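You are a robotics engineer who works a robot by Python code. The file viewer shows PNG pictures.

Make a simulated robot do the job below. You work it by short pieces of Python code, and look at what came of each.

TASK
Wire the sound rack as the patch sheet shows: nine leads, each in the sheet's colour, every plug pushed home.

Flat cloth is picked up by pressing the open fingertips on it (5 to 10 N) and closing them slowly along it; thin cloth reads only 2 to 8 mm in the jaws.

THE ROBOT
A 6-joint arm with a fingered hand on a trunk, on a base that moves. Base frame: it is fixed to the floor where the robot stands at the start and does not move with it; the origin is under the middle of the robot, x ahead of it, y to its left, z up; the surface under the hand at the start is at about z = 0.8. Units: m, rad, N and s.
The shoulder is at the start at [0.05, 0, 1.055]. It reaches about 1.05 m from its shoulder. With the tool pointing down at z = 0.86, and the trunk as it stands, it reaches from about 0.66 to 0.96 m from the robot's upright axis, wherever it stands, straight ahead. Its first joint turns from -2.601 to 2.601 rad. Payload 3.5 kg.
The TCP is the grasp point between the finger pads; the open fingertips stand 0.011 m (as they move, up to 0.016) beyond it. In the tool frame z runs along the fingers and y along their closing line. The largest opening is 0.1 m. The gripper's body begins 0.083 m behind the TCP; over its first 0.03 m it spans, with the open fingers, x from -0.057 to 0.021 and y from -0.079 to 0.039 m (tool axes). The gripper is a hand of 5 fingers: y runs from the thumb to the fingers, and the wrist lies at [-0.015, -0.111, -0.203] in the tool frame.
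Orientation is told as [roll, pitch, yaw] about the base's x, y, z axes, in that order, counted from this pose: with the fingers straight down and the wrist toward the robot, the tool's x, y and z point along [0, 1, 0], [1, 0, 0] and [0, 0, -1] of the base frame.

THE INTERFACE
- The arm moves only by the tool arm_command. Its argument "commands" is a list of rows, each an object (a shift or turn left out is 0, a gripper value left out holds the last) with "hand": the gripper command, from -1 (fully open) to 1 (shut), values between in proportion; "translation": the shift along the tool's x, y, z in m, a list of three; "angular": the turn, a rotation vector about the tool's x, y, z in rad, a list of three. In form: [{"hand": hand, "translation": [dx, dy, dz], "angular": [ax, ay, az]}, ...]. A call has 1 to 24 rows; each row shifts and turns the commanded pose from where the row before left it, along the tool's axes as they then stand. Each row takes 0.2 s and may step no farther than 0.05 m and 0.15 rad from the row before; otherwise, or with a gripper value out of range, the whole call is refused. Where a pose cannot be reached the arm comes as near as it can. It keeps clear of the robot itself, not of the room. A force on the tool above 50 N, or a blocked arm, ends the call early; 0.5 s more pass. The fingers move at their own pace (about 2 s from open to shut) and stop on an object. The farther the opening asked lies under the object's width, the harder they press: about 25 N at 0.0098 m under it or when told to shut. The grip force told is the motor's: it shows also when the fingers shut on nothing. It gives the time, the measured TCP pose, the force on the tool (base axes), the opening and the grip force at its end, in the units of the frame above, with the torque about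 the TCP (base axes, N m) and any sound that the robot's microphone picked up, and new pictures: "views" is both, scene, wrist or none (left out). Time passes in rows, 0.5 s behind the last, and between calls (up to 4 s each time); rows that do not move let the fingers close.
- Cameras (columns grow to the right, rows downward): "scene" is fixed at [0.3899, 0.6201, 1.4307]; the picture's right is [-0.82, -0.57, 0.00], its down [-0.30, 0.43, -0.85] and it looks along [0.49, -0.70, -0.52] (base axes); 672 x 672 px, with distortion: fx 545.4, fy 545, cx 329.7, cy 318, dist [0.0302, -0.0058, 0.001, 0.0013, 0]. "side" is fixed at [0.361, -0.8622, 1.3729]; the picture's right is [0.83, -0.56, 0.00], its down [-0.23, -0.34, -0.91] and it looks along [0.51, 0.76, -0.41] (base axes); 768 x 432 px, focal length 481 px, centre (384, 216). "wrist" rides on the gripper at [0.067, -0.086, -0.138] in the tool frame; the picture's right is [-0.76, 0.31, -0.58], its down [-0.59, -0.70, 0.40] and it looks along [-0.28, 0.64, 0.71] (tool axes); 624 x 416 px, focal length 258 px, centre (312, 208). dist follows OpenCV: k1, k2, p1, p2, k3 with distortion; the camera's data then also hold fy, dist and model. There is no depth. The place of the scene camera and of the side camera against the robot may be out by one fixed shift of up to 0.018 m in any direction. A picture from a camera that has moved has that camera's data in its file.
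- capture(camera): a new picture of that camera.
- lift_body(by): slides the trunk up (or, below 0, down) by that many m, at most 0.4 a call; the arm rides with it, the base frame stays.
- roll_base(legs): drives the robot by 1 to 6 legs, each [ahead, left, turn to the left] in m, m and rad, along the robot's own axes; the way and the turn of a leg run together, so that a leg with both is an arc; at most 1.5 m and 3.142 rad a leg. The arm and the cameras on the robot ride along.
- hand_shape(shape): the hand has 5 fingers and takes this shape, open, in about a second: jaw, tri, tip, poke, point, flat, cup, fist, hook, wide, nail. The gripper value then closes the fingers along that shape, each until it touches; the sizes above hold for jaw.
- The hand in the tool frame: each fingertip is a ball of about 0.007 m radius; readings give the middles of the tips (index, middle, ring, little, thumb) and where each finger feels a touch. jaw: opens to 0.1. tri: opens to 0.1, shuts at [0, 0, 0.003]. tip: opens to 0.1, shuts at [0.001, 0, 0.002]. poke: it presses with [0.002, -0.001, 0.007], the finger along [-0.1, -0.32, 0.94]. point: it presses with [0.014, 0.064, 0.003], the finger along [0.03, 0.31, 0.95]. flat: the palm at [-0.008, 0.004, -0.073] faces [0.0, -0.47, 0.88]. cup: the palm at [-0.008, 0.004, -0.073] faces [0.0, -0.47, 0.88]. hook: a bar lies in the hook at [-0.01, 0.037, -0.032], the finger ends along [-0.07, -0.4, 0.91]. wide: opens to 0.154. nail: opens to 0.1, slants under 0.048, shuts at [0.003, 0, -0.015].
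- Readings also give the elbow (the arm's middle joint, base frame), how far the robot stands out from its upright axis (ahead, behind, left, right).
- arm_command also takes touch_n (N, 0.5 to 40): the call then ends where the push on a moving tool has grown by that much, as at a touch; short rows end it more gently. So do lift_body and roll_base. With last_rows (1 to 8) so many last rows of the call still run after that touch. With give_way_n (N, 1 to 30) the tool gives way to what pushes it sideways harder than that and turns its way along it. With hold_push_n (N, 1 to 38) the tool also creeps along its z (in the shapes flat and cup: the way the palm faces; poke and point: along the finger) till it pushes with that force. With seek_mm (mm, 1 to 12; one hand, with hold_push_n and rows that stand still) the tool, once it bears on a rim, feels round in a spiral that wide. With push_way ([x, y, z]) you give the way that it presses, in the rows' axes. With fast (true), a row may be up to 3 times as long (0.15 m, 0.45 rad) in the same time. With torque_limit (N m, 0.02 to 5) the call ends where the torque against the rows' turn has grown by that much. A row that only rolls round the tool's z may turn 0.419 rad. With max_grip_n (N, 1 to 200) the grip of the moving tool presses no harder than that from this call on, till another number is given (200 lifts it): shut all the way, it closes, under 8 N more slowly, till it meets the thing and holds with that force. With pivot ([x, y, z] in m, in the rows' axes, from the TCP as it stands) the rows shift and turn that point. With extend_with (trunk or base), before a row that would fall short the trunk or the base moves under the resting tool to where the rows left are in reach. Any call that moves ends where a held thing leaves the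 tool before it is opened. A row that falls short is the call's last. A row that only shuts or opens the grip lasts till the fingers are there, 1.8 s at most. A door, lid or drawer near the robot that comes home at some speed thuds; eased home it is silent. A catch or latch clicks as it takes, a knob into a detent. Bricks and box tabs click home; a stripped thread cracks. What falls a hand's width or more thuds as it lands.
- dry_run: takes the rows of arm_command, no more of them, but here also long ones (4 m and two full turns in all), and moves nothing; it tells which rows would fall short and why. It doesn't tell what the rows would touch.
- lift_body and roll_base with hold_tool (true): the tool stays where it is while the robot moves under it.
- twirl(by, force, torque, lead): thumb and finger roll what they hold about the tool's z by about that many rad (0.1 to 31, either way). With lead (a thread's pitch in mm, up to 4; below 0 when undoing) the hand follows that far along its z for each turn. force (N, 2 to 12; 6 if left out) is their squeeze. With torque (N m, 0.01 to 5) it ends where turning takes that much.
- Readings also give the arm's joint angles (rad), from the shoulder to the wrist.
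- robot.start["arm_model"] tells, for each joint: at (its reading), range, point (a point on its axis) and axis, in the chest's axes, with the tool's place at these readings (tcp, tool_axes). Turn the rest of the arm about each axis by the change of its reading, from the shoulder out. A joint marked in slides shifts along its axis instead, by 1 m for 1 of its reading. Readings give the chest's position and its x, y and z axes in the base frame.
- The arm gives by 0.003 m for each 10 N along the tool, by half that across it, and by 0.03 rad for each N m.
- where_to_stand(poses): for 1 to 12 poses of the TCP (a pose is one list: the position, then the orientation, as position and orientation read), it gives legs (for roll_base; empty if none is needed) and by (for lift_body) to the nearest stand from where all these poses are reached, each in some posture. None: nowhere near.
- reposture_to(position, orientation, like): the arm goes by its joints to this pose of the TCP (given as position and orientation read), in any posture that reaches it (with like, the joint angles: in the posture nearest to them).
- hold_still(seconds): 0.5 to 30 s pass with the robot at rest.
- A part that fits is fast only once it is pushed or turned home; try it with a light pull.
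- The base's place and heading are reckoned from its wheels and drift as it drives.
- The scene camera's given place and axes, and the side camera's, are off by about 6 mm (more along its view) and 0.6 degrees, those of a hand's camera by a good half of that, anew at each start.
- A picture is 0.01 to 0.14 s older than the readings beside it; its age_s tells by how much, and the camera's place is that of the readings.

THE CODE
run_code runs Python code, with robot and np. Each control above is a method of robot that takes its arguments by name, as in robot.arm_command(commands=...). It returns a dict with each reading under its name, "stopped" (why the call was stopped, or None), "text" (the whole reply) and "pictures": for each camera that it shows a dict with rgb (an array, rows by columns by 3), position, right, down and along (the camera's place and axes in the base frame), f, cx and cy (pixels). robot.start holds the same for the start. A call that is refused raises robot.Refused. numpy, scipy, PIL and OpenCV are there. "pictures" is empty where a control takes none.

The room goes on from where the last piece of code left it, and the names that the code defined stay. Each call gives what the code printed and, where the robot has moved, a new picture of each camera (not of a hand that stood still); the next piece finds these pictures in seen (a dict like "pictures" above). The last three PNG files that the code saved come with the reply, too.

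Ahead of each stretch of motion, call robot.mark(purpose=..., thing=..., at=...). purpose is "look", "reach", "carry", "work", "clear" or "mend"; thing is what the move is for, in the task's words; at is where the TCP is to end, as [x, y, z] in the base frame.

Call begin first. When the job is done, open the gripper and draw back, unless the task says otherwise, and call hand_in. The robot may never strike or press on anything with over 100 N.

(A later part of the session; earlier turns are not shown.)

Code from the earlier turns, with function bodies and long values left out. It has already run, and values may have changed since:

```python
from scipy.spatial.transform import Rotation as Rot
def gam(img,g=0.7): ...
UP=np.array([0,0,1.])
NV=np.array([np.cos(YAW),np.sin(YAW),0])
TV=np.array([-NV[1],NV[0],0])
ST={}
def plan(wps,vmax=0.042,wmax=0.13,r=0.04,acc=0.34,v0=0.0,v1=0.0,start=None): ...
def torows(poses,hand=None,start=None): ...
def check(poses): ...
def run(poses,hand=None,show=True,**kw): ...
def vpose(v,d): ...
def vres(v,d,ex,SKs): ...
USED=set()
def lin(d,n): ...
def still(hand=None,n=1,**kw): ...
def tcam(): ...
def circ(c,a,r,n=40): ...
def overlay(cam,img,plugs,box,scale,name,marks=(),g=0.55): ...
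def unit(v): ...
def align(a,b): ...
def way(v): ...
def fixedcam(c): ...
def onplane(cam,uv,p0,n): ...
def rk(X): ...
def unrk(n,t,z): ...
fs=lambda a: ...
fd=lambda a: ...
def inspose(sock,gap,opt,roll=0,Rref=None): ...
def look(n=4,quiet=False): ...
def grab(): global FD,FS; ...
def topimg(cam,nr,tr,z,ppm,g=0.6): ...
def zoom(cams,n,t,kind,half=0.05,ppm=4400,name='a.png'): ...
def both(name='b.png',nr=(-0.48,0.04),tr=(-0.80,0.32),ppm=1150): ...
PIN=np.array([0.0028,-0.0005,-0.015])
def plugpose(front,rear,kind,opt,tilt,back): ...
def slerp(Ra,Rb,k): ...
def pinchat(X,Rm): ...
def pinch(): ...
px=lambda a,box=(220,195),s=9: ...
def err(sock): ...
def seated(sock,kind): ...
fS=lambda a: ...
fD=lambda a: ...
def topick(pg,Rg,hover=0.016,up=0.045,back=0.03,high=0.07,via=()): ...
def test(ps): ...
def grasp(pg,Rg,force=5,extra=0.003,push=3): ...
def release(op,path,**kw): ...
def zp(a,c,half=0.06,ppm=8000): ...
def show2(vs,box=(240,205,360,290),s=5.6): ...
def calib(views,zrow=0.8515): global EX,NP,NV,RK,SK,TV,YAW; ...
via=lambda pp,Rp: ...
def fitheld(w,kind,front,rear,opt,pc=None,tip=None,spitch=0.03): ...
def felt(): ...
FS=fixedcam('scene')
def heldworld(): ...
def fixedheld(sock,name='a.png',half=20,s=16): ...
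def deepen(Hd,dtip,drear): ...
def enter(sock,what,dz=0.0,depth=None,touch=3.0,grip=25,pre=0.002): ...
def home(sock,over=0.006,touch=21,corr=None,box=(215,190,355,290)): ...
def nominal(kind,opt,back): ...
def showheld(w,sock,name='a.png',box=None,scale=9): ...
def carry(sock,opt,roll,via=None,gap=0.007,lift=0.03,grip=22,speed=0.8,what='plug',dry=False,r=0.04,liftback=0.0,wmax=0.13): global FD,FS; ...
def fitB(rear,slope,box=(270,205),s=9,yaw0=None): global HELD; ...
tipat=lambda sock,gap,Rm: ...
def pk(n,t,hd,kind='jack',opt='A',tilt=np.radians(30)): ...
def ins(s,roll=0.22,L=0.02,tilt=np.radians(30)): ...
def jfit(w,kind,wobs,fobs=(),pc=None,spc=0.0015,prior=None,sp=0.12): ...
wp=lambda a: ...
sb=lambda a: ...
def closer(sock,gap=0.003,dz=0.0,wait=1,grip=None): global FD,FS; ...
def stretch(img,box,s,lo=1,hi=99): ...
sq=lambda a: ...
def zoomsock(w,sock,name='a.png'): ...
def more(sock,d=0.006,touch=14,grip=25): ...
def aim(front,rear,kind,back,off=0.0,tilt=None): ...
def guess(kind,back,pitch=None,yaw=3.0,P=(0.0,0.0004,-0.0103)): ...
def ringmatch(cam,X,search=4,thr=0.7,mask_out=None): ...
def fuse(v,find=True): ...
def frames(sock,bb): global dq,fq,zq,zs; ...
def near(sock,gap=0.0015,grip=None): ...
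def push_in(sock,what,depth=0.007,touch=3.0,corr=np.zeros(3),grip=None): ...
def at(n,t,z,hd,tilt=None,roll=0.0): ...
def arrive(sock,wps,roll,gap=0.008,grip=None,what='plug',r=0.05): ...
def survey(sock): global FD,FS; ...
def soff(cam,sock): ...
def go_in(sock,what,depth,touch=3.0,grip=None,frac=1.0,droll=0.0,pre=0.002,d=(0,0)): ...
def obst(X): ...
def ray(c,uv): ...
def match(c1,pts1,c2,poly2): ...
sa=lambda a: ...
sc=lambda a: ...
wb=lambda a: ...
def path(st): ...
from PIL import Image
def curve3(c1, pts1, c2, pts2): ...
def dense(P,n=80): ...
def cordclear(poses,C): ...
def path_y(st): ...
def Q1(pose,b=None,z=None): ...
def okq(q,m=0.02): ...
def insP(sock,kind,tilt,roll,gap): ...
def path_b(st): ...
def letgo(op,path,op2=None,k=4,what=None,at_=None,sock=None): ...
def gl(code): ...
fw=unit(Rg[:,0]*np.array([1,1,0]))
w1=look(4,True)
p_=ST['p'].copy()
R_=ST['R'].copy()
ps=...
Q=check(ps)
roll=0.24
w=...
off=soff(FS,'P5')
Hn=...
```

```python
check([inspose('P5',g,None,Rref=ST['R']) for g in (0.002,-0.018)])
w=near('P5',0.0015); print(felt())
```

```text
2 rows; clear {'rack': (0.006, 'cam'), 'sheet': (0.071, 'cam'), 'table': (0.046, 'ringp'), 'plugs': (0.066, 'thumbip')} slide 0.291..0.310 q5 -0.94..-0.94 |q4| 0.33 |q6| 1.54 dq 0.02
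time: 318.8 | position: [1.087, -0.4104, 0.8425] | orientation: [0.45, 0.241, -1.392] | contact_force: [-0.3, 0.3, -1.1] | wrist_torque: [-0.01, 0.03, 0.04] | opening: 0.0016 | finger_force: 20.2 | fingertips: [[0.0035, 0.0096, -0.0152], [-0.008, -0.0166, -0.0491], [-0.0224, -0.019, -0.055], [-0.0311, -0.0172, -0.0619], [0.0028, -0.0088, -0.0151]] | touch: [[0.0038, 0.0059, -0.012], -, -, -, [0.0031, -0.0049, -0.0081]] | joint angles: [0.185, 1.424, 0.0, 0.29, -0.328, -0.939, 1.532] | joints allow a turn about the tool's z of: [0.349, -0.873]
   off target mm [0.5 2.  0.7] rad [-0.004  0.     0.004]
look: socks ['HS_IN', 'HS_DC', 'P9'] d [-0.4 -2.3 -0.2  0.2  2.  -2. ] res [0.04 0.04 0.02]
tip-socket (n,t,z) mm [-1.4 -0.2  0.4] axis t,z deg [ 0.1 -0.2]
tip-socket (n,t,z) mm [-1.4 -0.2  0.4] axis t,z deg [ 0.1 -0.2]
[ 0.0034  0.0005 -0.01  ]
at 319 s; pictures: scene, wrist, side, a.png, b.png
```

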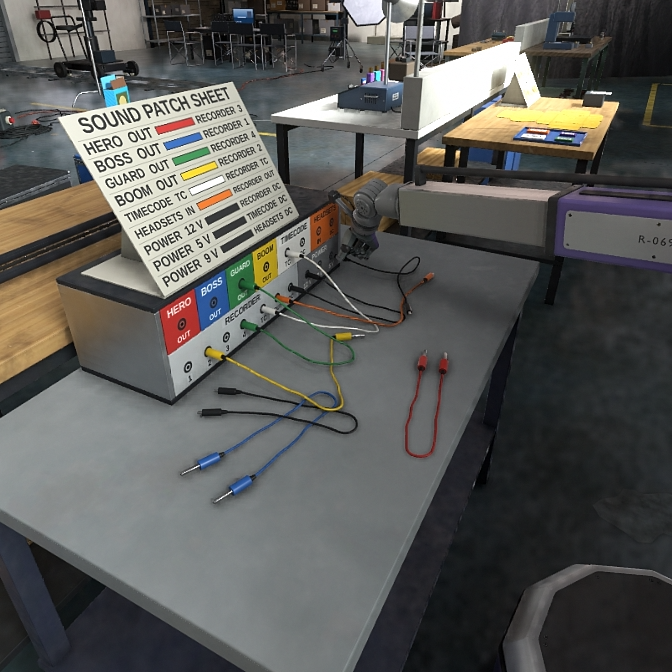

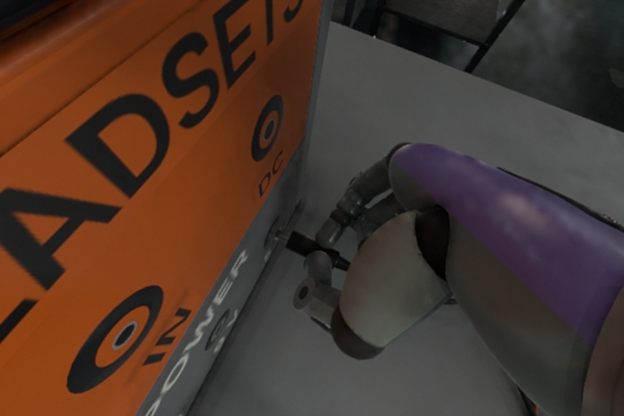

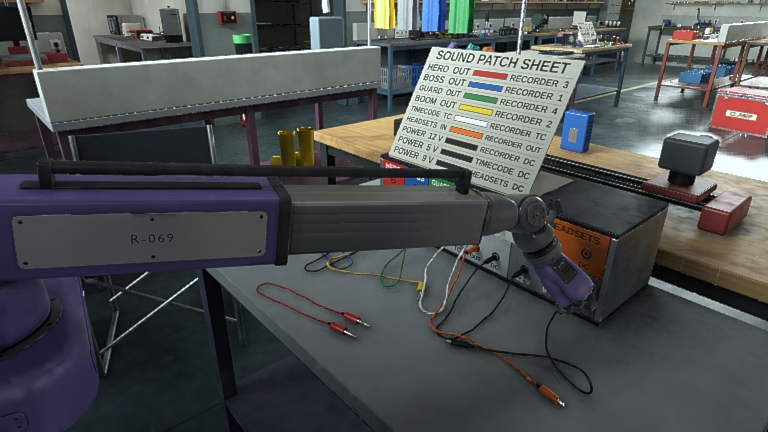

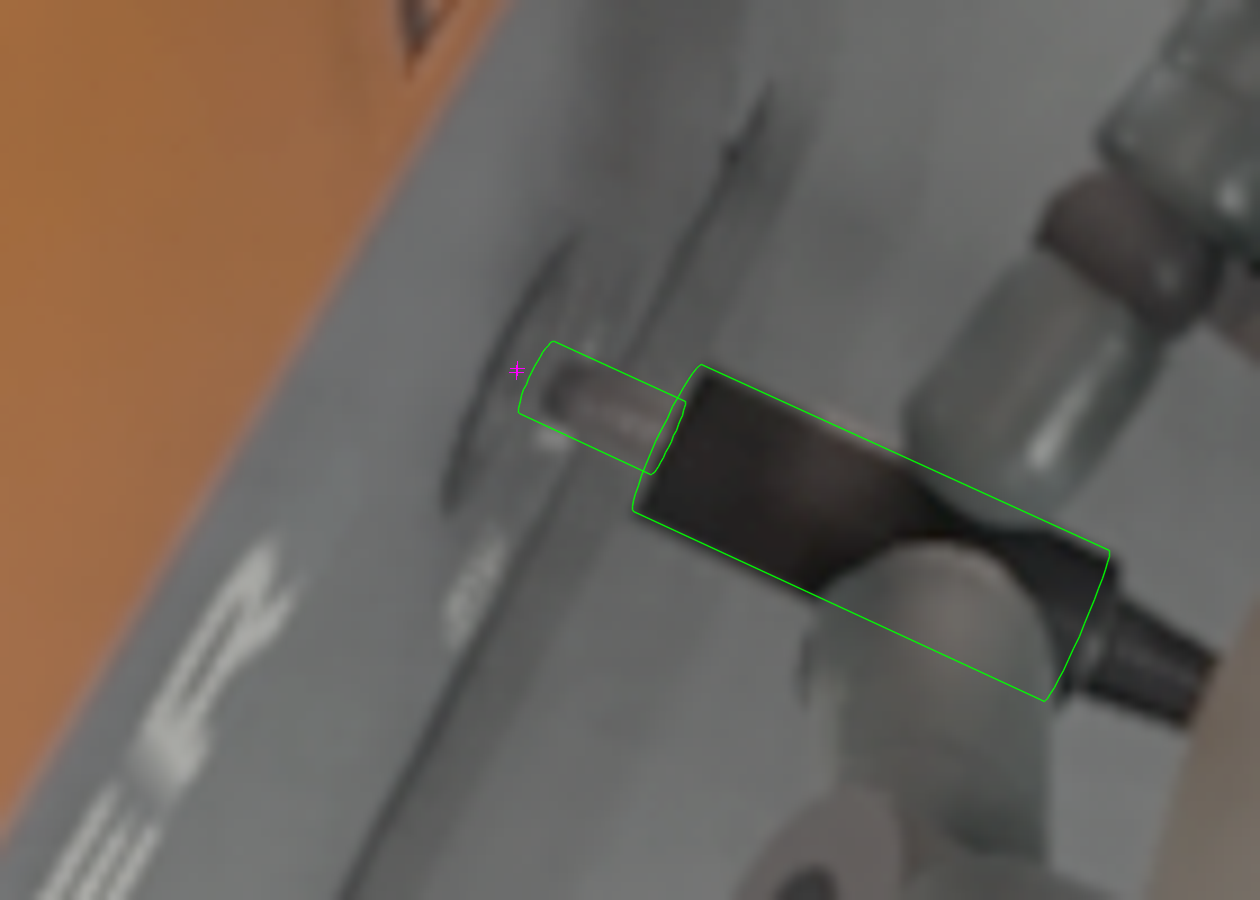

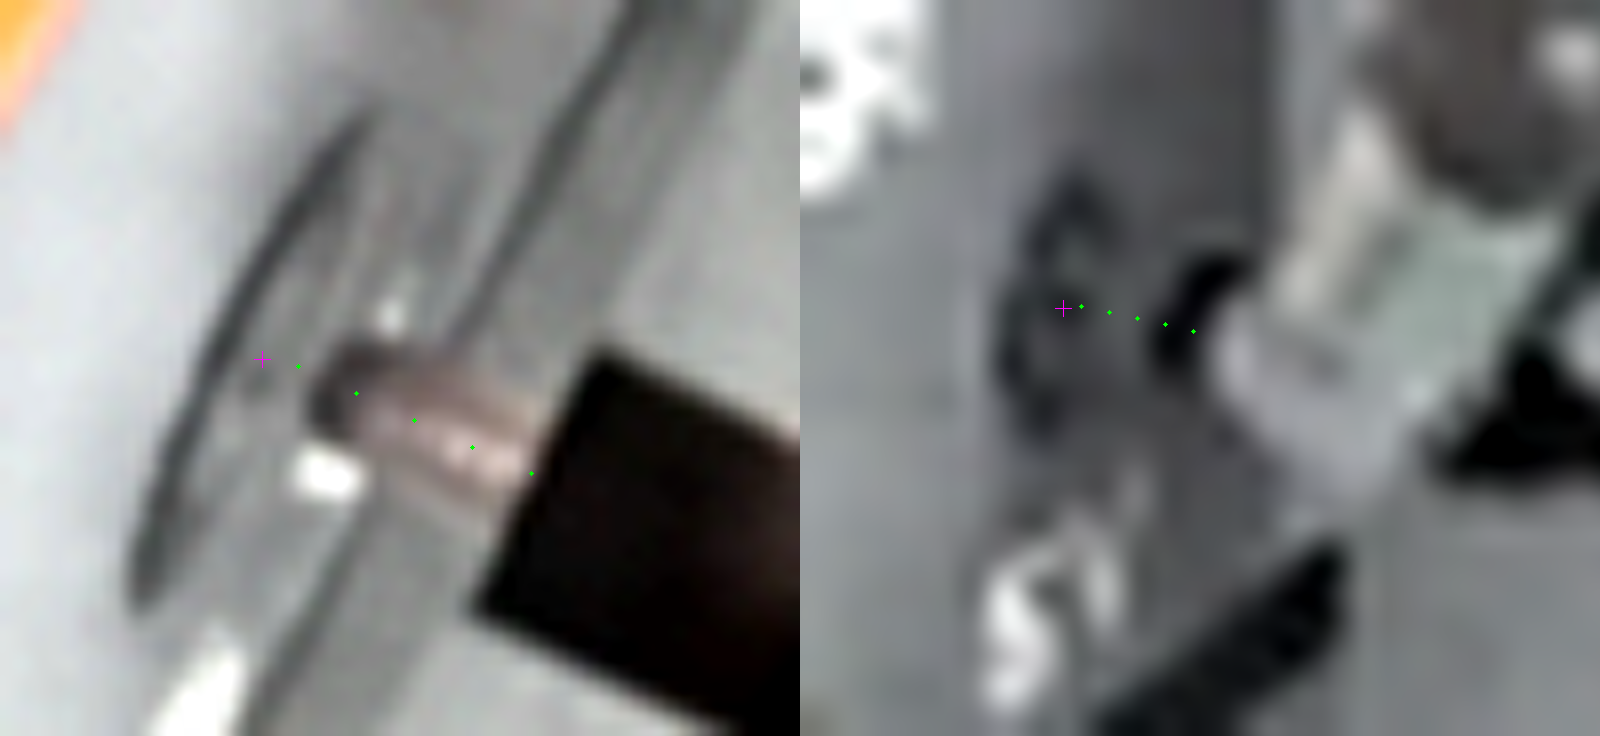

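```python
w,e,r=push_in('P5',"second black lead's first plug",depth=0.005,corr=-0.0002*UP+0.0001*TV)
if e[0]>0.0025:
    w,r=home('P5',over=0.008,touch=20); print(USED)
else:
    bb=zoomsock(w,'P5','b.png')
```

```text
time: 320.1 | position: [1.0903, -0.4101, 0.8405] | orientation: [0.45, 0.242, -1.395] | contact_force: [1.1, 0.1, -0.4] | wrist_torque: [0.02, 0.02, -0.07] | opening: 0.0016 | finger_force: 20.1 | fingertips: [[0.0035, 0.0096, -0.0152], [-0.008, -0.0166, -0.0491], [-0.0224, -0.019, -0.055], [-0.0311, -0.0172, -0.0619], [0.0028, -0.0088, -0.0151]] | touch: [[0.0037, 0.0061, -0.0106], -, -, -, [0.0021, -0.005, -0.0084]] | joint angles: [0.183, 1.424, 0.0, 0.295, -0.33, -0.939, 1.536] | joints allow a turn about the tool's z of: [0.349, -0.873] | stopped in row 3: the force on the tool changed by as much as was asked; the commanded pose now lies on the row's line, as far along as the tool got
   off target mm [-2.6  1.8 -1.6] rad [ 0.001 -0.002 -0.001]
look: socks ['HS_IN', 'HS_DC'] d [ 0.8 -1.9  1.2 -0.2  1.6 -0.3] res [0.01 0.01]
entered [ 3.2 -0.  -0.2]
tip-socket (n,t,z) mm [ 3.2 -0.  -0.2] axis t,z deg [ 0.1 -0.1]
time: 321.3 | position: [1.1009, -0.4097, 0.8431] | orientation: [0.448, 0.242, -1.399] | contact_force: [-12.1, -0.7, 0.9] | wrist_torque: [0.0, -0.15, 0.01] | opening: 0.0013 | finger_force: 25.3 | fingertips: [[0.0035, 0.0096, -0.0152], [-0.008, -0.0166, -0.0491], [-0.0224, -0.019, -0.055], [-0.0311, -0.0172, -0.0619], [0.0, -0.0087, -0.015]] | touch: [[0.0021, 0.0058, -0.0117], -, -, -, [0.0023, -0.0052, -0.0095]] | joint angles: [0.18, 1.426, 0.0, 0.305, -0.33, -0.944, 1.539] | joints allow a turn about the tool's z of: [0.175, -0.873] | heard: snap
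   off target mm [-4.9  0.5  1.5] rad [-0.     0.    -0.003]
look: socks ['P9'] d [-0.9 -2.1 -0.  -0.6  0.1  1.3] res [0.03]
tip-socket [12.1 -1.   1.2]
{'R2', 'R_OUT', 'R4', 'GUARD', 'R_DC', 'P5', 'R_TC', 'TC_TC', 'P12'}
at 321 s; pictures: scene, wrist, side, a.png
```

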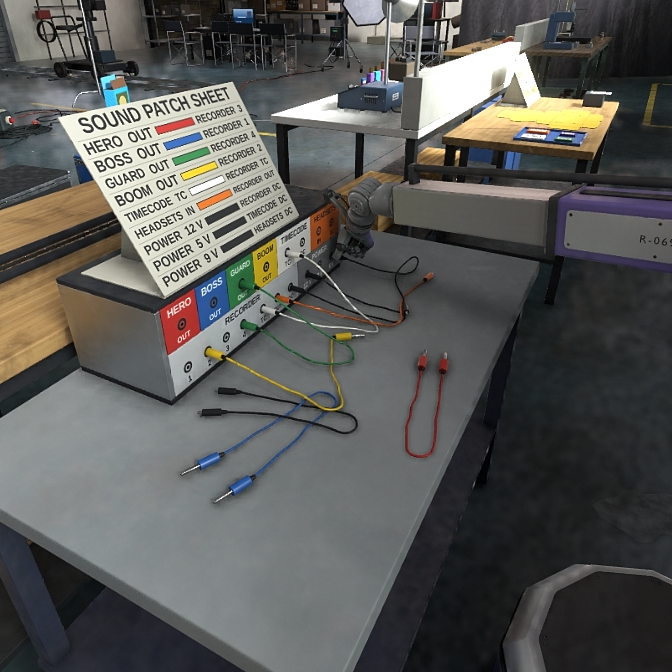

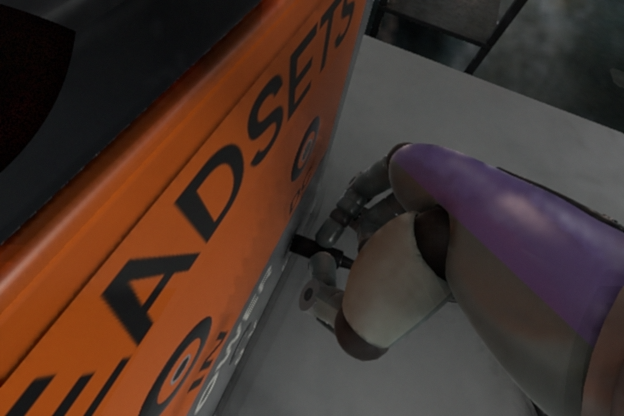

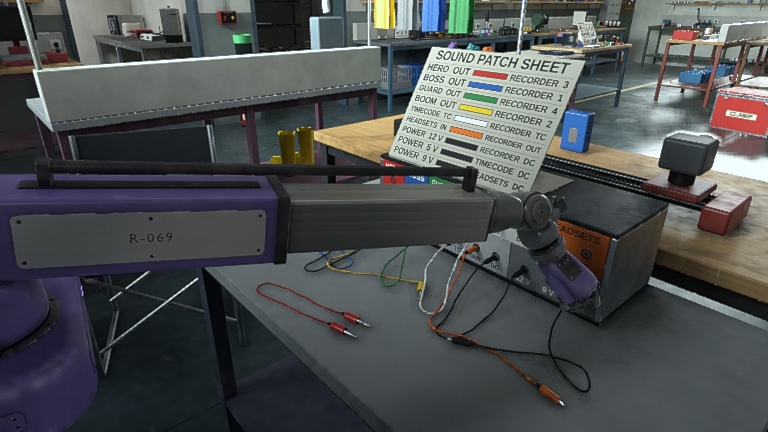

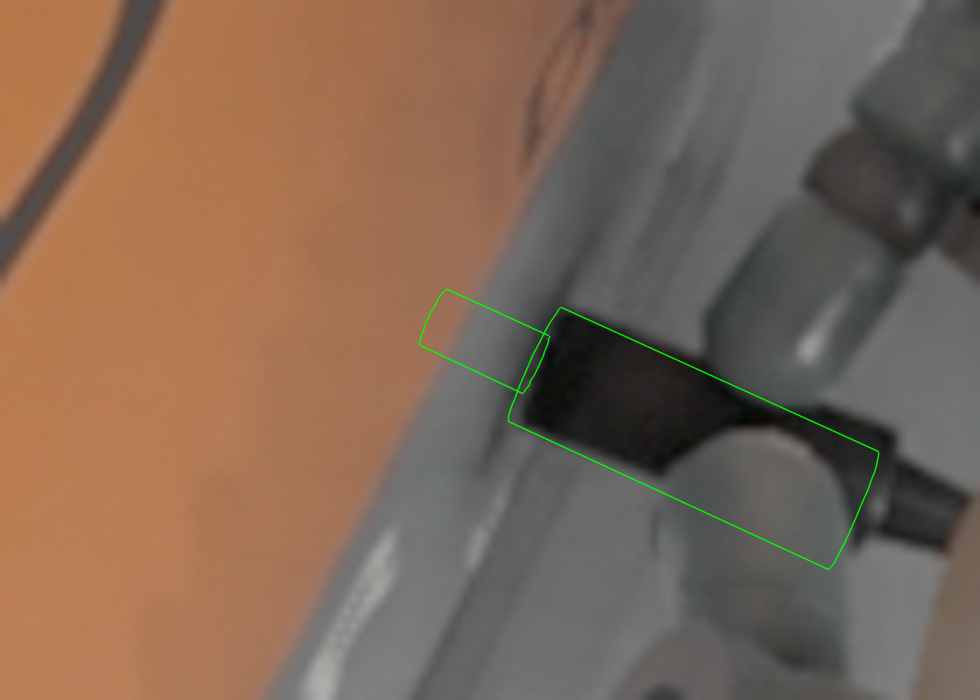

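```python
wa=look(12,True)
w,r=more('P5',d=0.003,touch=9); wb=look(12,True)
Image.fromarray(np.hstack([overlay(v['cam'],v['rgb'],[seated('P5','dc')],(265,215,355,285),9,None) for v in (wa,wb)])).save('a.png')
grab(); both('b.png',nr=(-0.40,0.02),tr=(-0.78,-0.2),ppm=1800)
```

```text
time: 322.2 | position: [1.102, -0.4103, 0.8432] | orientation: [0.451, 0.243, -1.398] | contact_force: [-18.9, -1.2, 0.1] | wrist_torque: [0.01, -0.15, -0.08] | opening: 0.0018 | finger_force: 24.8 | fingertips: [[0.0035, 0.0096, -0.0152], [-0.008, -0.0166, -0.0491], [-0.0224, -0.019, -0.055], [-0.0311, -0.0172, -0.0619], [0.0, -0.0087, -0.015]] | touch: [[0.0016, 0.0078, -0.0103], -, -, -, [0.0013, -0.0044, -0.0086]] | joint angles: [0.178, 1.426, 0.0, 0.305, -0.332, -0.944, 1.543] | joints allow a turn about the tool's z of: [0.175, -0.873]
   off target mm [-1.   1.2  0.1] rad [ 0.002 -0.003 -0.002]
look: socks ['P9'] d [-1.  -1.3 -0.2 -1.   0.5 -0.2] res [0.03]
tip-socket [13.  -1.   1.1]
at 322 s; pictures: scene, wrist, side, a.png, b.png
```

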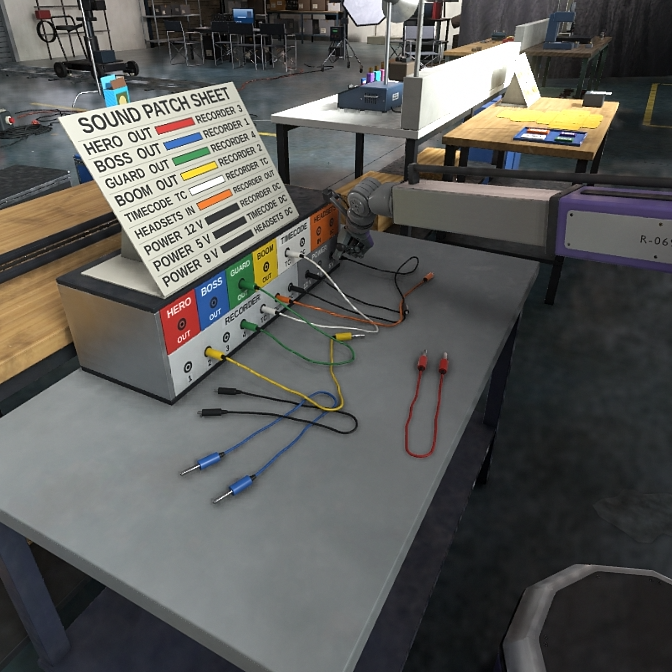

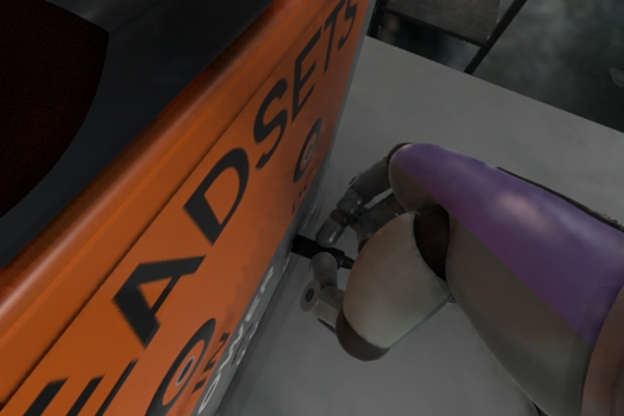

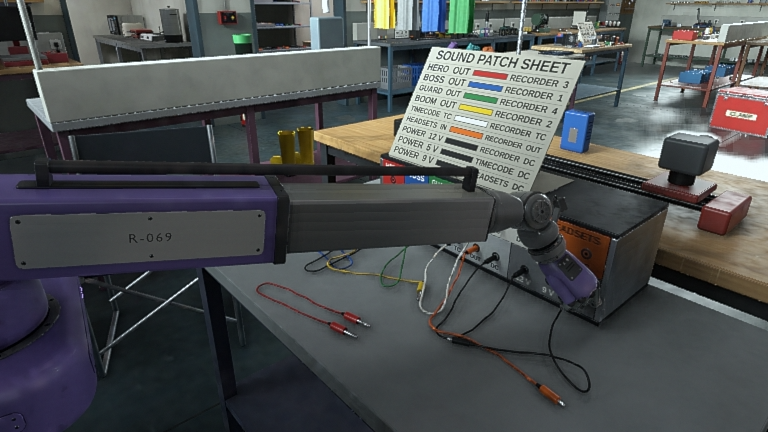

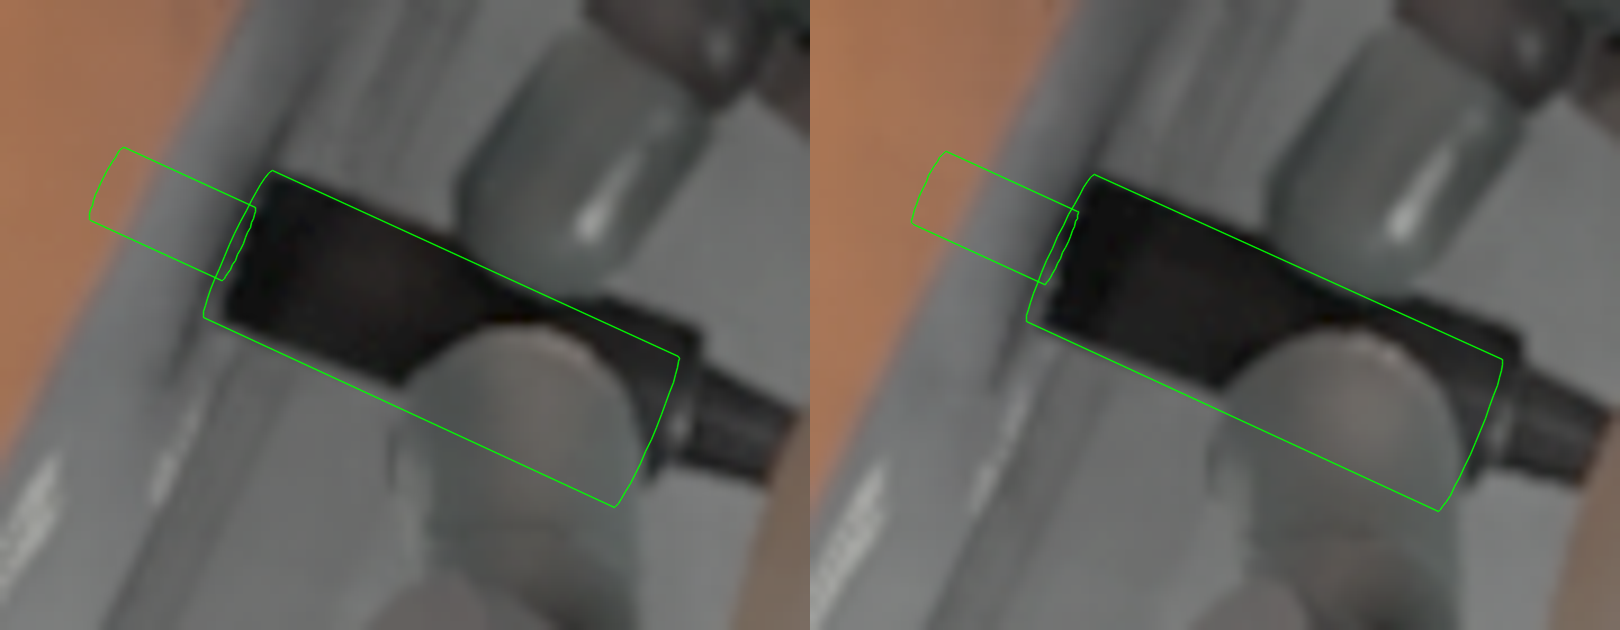

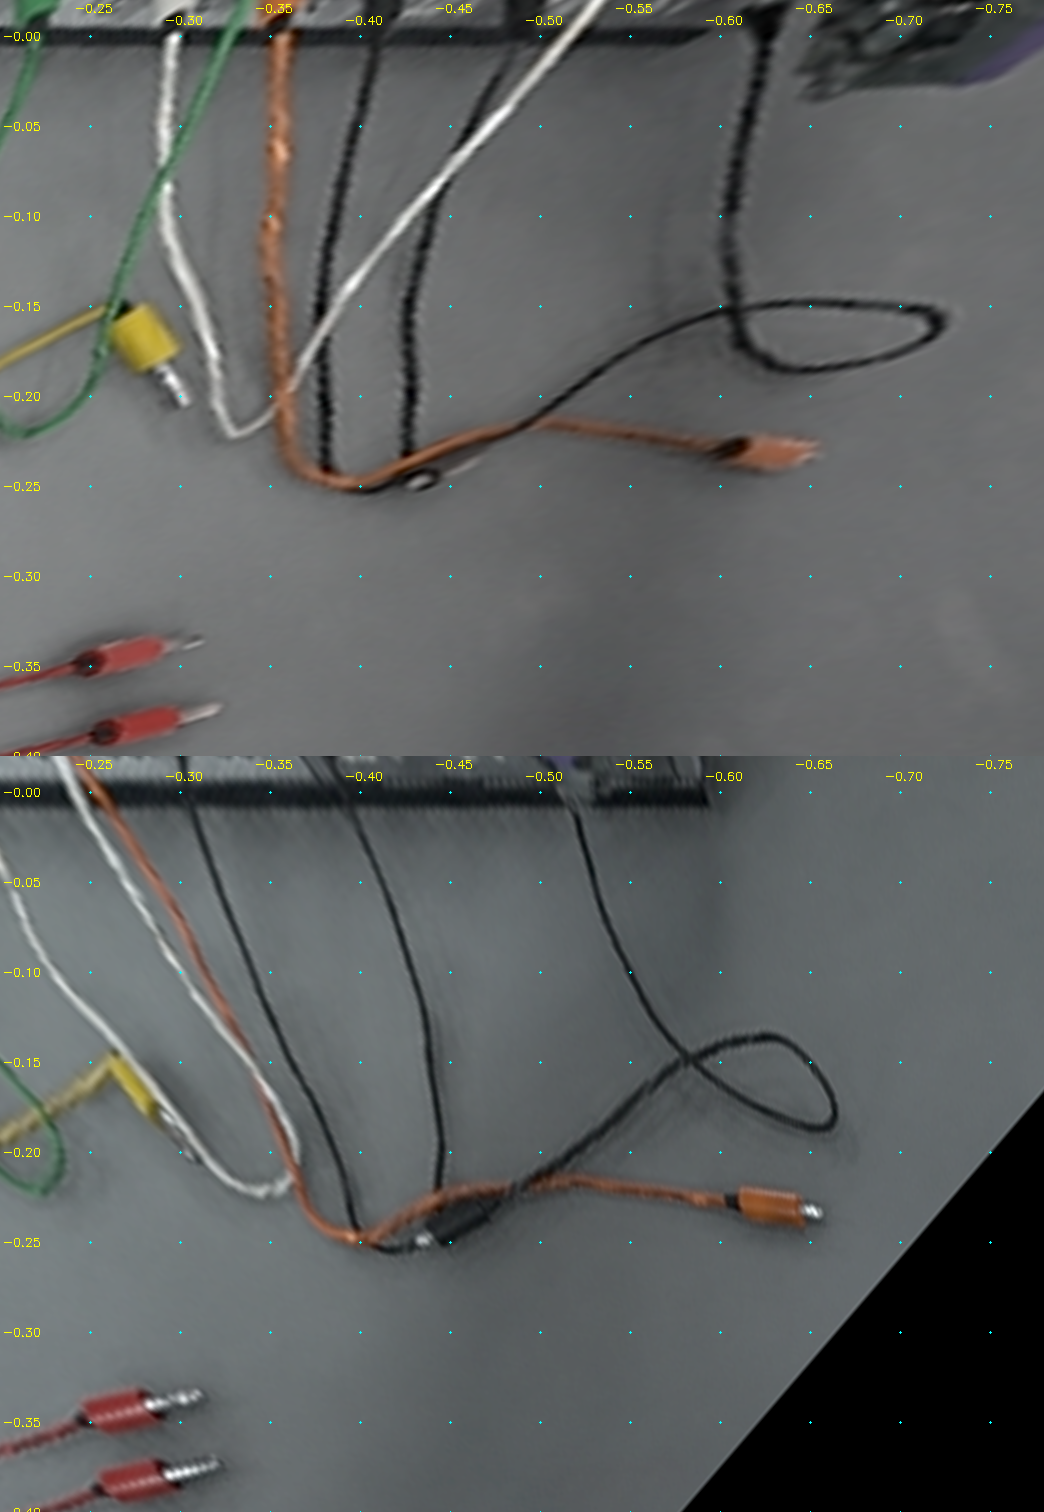

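```python
TILT=np.radians(23); SKIP='P5'
pg,Rg=aim((-0.2455,-0.439),(-0.234,-0.467),'dc',0.0215)
def path_(st):
    p0_,R_=st
    return plan([(p0_+0.022*UP-0.022*NV,R_,0.5),at(-0.12,-0.51,0.895,20,24,0.1),(pg+0.06*UP+0.015*NV,Rg),(pg+0.022*UP,Rg,0.6)],start=st,r=0.05,wmax=0.147,vmax=0.047)
r=letgo(0.022,path_,0.026,6,what="second black lead's other plug",at_=pg,sock="second black lead's first plug")
SKIP=None
w=look(8); grab(); c_=(-0.238,-0.455); zoom([w['cam']|{'rgb':gam(w['rgb'])}],*c_,'dc',0.06,8000); print(rk(pinch()))
```

```text
19 rows; clear {'rack': (0.021, 'cam'), 'sheet': (0.076, 'cam'), 'table': (0.023, 'thumbip'), 'plugs': (0.069, 'thumbip')} slide 0.156..0.300 q5 -1.32..-0.74 |q4| 0.77 |q6| 1.54 dq 0.25
time: 328.6 | position: [0.869, -0.3549, 0.8145] | orientation: [0.402, 0.0, 0.514] | contact_force: [-0.3, 0.2, 0.7] | wrist_torque: [-0.01, 0.0, -0.01] | opening: 0.0255 | finger_force: 0.1 | fingertips: [[0.0036, 0.02, -0.0143], [-0.0082, -0.0122, -0.0329], [-0.0234, -0.0163, -0.0415], [-0.0334, -0.0159, -0.0483], [0.0025, -0.0207, -0.0156]] | joint angles: [0.422, 1.332, 0.0, 0.19, 0.771, -1.293, -1.012] | joints allow a turn about the tool's z of: [2.793, -0.349]
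   off target mm [-0.3  1.9 -1.1]
look: socks ['P9'] d [ 1.7 -1.  -0.2 -0.  -1.8 -0.7] res [0.06]
[-0.2359 -0.458   0.8292]
at 329 s; pictures: scene, wrist, side, a.png
```

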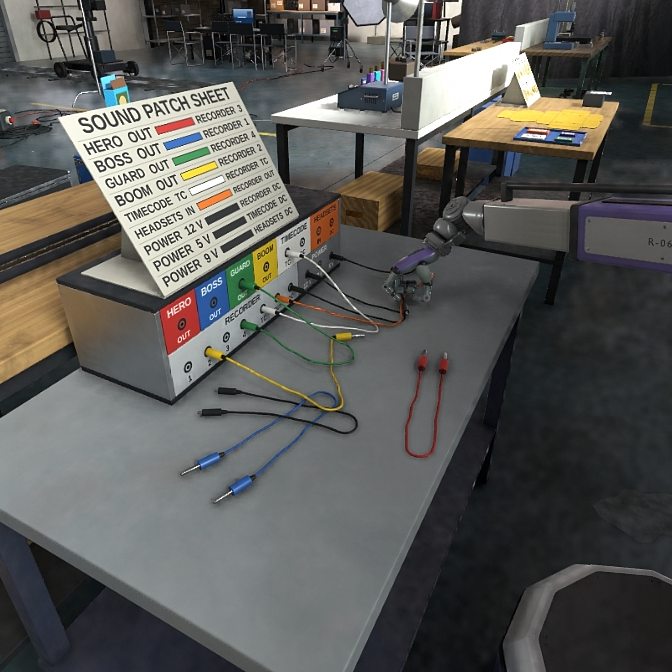

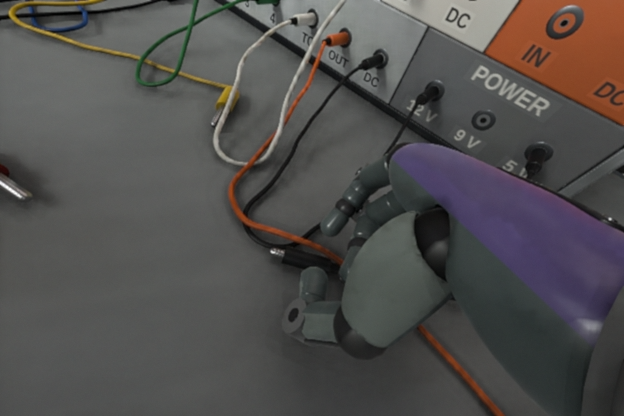

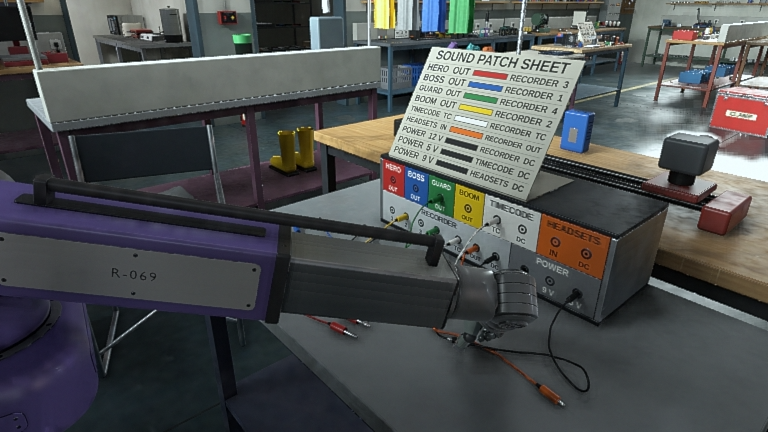

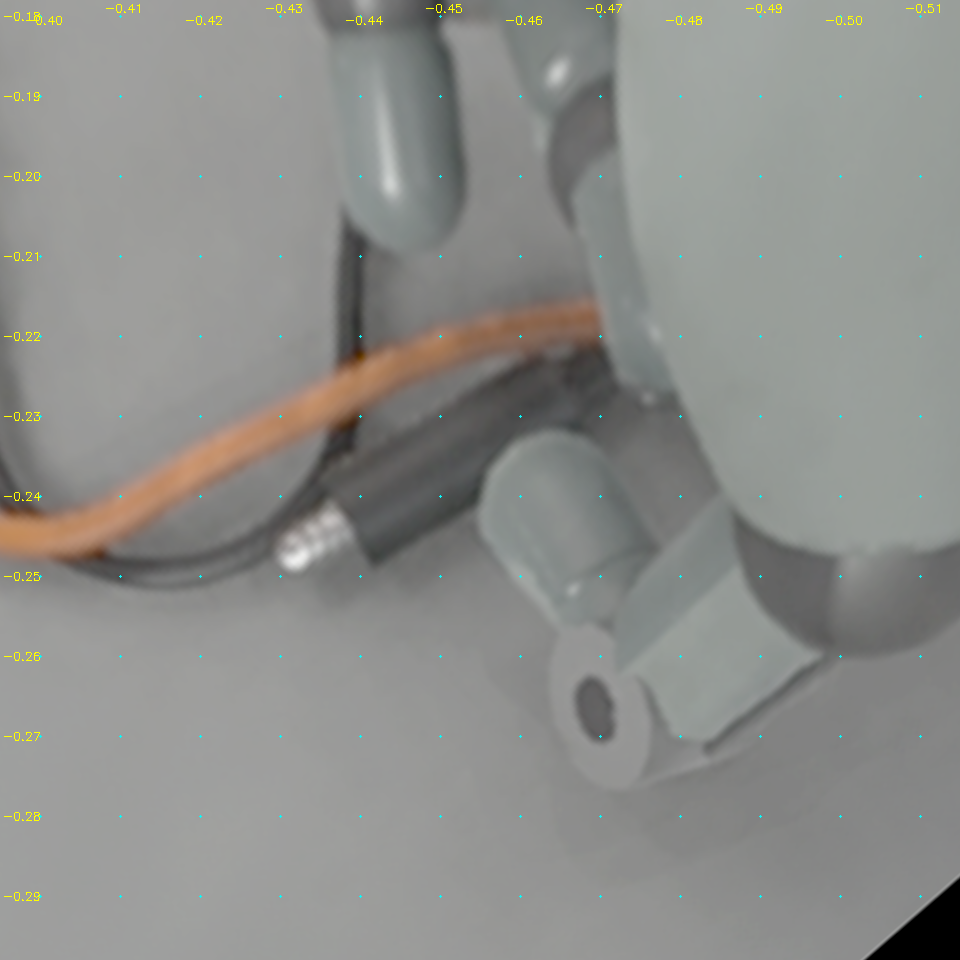

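```python
pg,Rg=aim(zp((347,523),c_),zp((562,397),c_),'dc',0.023); ry=unit(Rg[:,1]*np.array([1,1,0]))
Rn=Rot.from_rotvec(UP*np.radians(6)).as_matrix()@Rg
P0_=pg+Rg@PIN
def ballpose(l,h,R_): 
    P_=P0_+ry*(l-0.0205); P_[2]=0.802+h; return P_-R_@PIN,R_
ps=[ballpose(0.012,0.025,slerp(ST['R'],Rg,0.6)),ballpose(0.0085,0.020,Rg),ballpose(0.0062,0.0162,Rg),ballpose(0.002,0.0125,Rg),ballpose(-0.004,0.0095,Rg),ballpose(-0.012,0.008,slerp(Rg,Rn,0.5)),ballpose(-0.019,0.0078,Rn)]
check(ps); r=run(ps,touch_n=5)
w0=look(8); c_=(-0.26,-0.465); zoom([w0['cam']|{'rgb':gam(w0['rgb'])}],*c_,'dc',0.06,8000); print(rk(pinch()))
```

```text
7 rows; clear {'rack': (0.177, 'litk'), 'sheet': (0.236, 'idxk'), 'table': (0.003, 'thumbip'), 'plugs': (0.128, 'litk')} slide 0.204..0.216 q5 -1.47..-1.35 |q4| 0.76 |q6| 1.23 dq 0.04
time: 330.8 | position: [0.8434, -0.3783, 0.7936] | orientation: [0.399, -0.002, 0.751] | contact_force: [0.3, 0.7, 0.1] | wrist_torque: [0.03, 0.03, 0.0] | opening: 0.0259 | finger_force: 0.2 | fingertips: [[0.0036, 0.02, -0.0143], [-0.0082, -0.0122, -0.0329], [-0.0234, -0.0163, -0.0415], [-0.0334, -0.0159, -0.0483], [0.0025, -0.0207, -0.0156]] | joint angles: [0.463, 1.311, 0.0, 0.215, 0.745, -1.463, -1.229] | joints allow a turn about the tool's z of: [2.967, 0.0]
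   off target mm [ 0.5  1.9 -1.3] rad [-0.    -0.003 -0.004]
look: socks [] d [-0.3 -0.7  0.8  0.2 -0.8  0.5] res []
[-0.2654 -0.4773  0.8093]
at 331 s; pictures: scene, wrist, side, a.png
```

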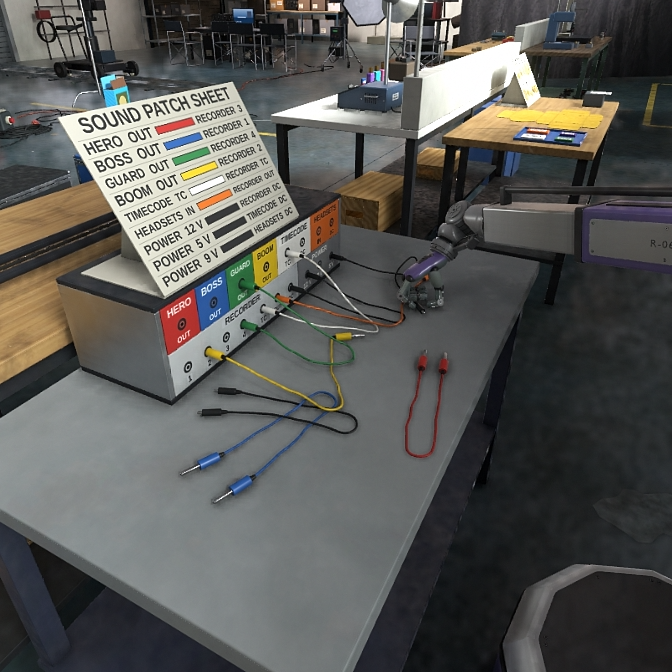

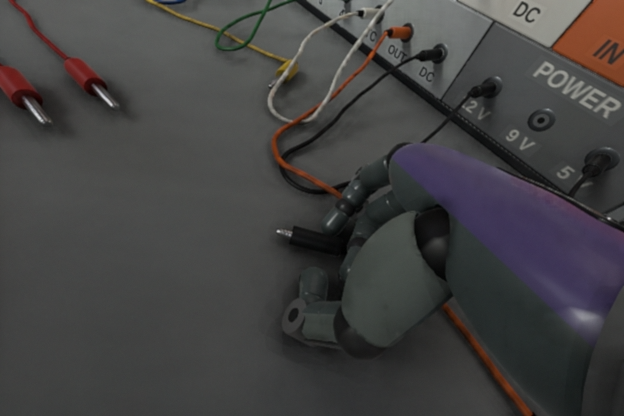

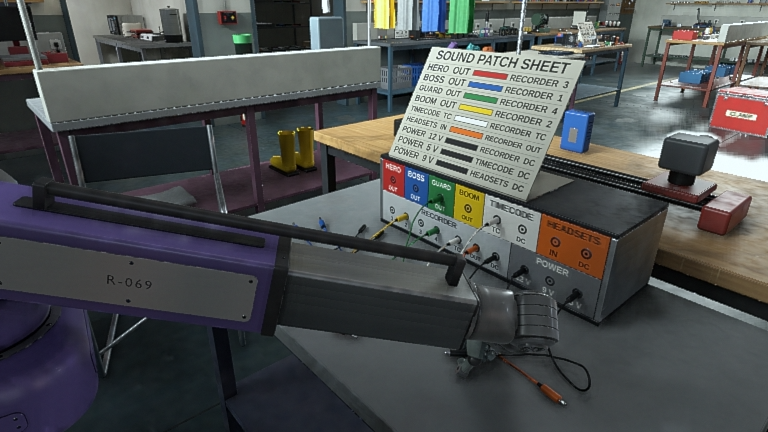

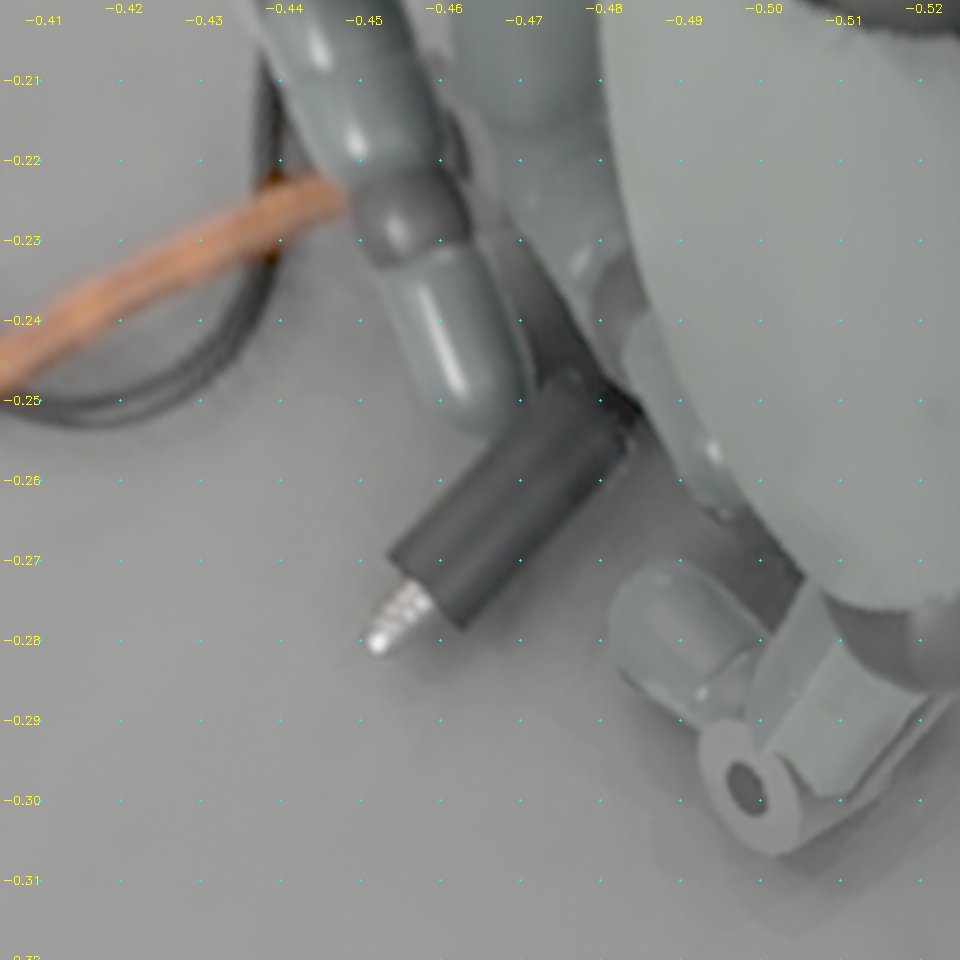

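```python
for off_ in (0,-2,-4,-6,-8):
    pg,Rg=aim(zp((425,591),c_),zp((600,412),c_),'dc',0.021,off=off_)
    d_=robot.dry_run(commands=torows([(np.r_[pg[:2],ST['p'][2]],Rg),(pg+0.03*UP,Rg)])); print(off_,d_['text'][:300])
```

```text
0 would fall short: row 1, 2 (row 1: the arm would meet the robot's body; short by 0.004 m and 0.087 rad; no clear posture reaches the last pose from here; it does with the base -0.071 m ahead and -0.071 to the left; it does with the tool turned by [0.017, -0.244, -0.07] rad about the base axes; with 
-2 would fall short: row 1, 2 (row 1: the arm would meet the robot's body; short by 0.003 m and 0.052 rad; no clear posture reaches the last pose from here; it does with the base -0.071 m ahead and -0.071 to the left; it does with the tool turned by [0.017, -0.244, -0.07] rad about the base axes; with 
-4 would fall short: row 2 (row 2: the arm would meet the robot's body; short by 0.027 m and 0.0 rad; the last pose is in reach with the trunk moved by 0.05 m; with extend_with the robot looks for a place from which the rows are in reach)
fingertips at the last pose, as now bent (base frame): [[0.864, 
-6 would fall short: row 2 (row 2: the arm would meet the robot's body; short by 0.004 m and 0.0 rad; the last pose is in reach with the trunk moved by 0.05 m; with extend_with the robot looks for a place from which the rows are in reach)
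fingertips at the last pose, as now bent (base frame): [[0.864, 
-8 every row is in reach
fingertips at the last pose, as now bent (base frame): [[0.865, -0.362, 0.838], [0.855, -0.397, 0.852], [0.864, -0.414, 0.853], [0.872, -0.421, 0.856], [0.837, -0.392, 0.839]]
at 331 s; pictures: scene, wrist, side
```

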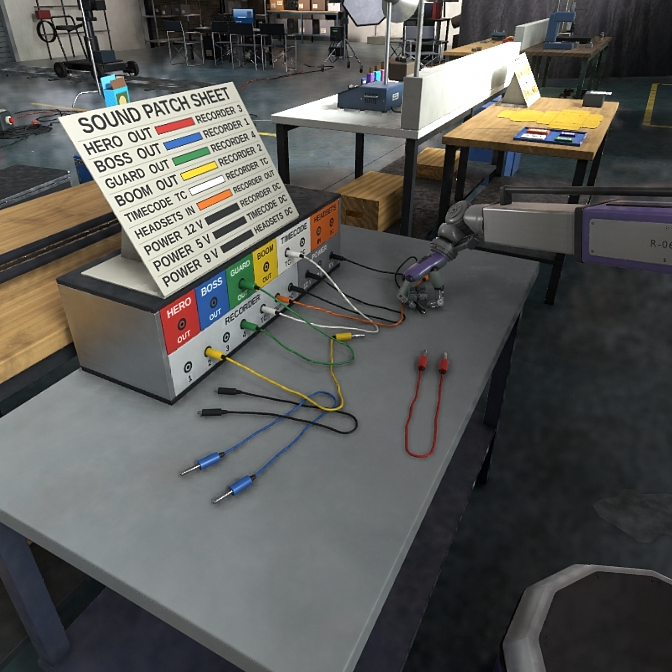

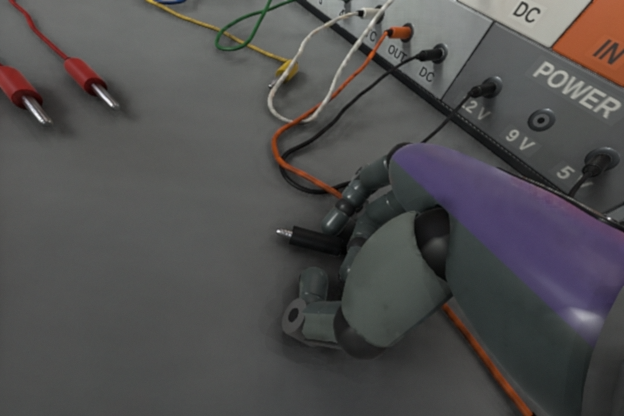

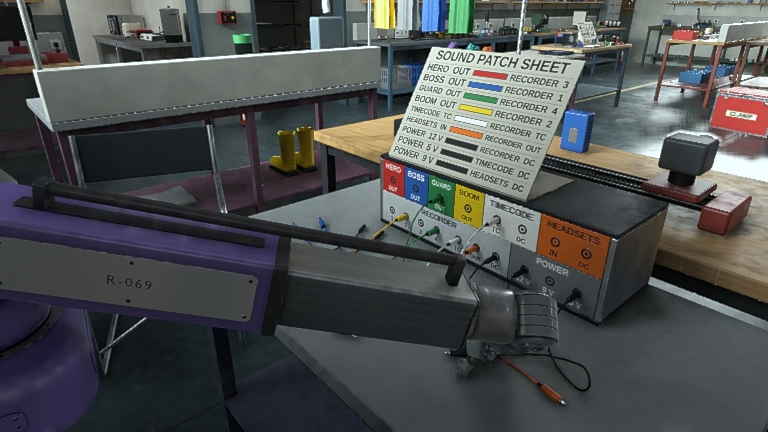

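```python
pg,Rg=aim(zp((425,591),c_),zp((600,412),c_),'dc',0.021,off=-4.5)
r=run([(np.r_[pg[:2],ST['p'][2]],Rg)],show=False); w0=look(3,True); print(rk(pinch()),r['stopped'])
r=still(1.0,2,max_grip_n=5,hold_push_n=3,push_way=way(-UP))
HELD=guess('dc',0.021,yaw=0,P=(0.0005,0.0002,-0.0125))
w1=look(4,True); print(rk(pinch()),felt()); show2((w0,w1))
```

```text
[-0.2605 -0.4739  0.8101] None
time: 333.8 | position: [0.8469, -0.3759, 0.7954] | orientation: [0.408, 0.004, 0.827] | contact_force: [0.6, -2.0, 2.2] | mean force: [0.34, -0.51, 3.21] | wrist_torque: [0.03, 0.01, -0.01] | opening: 0.0042 | finger_force: 4.7 | fingertips: [[0.0042, 0.0092, -0.0155], [-0.0074, -0.0157, -0.0434], [-0.0234, -0.0188, -0.0511], [-0.0319, -0.0165, -0.0594], [0.0025, -0.0123, -0.015]] | touch: [[0.0035, 0.0032, -0.0138], -, -, -, [0.0029, -0.0075, -0.0124]] | joint angles: [0.447, 1.318, 0.0, 0.227, 0.728, -1.511, -1.26] | joints allow a turn about the tool's z of: [3.142, 0.0]
[-0.2605 -0.4741  0.8098] [ 0.0032 -0.0022 -0.0131]
at 334 s; pictures: scene, wrist, side, a.png
```

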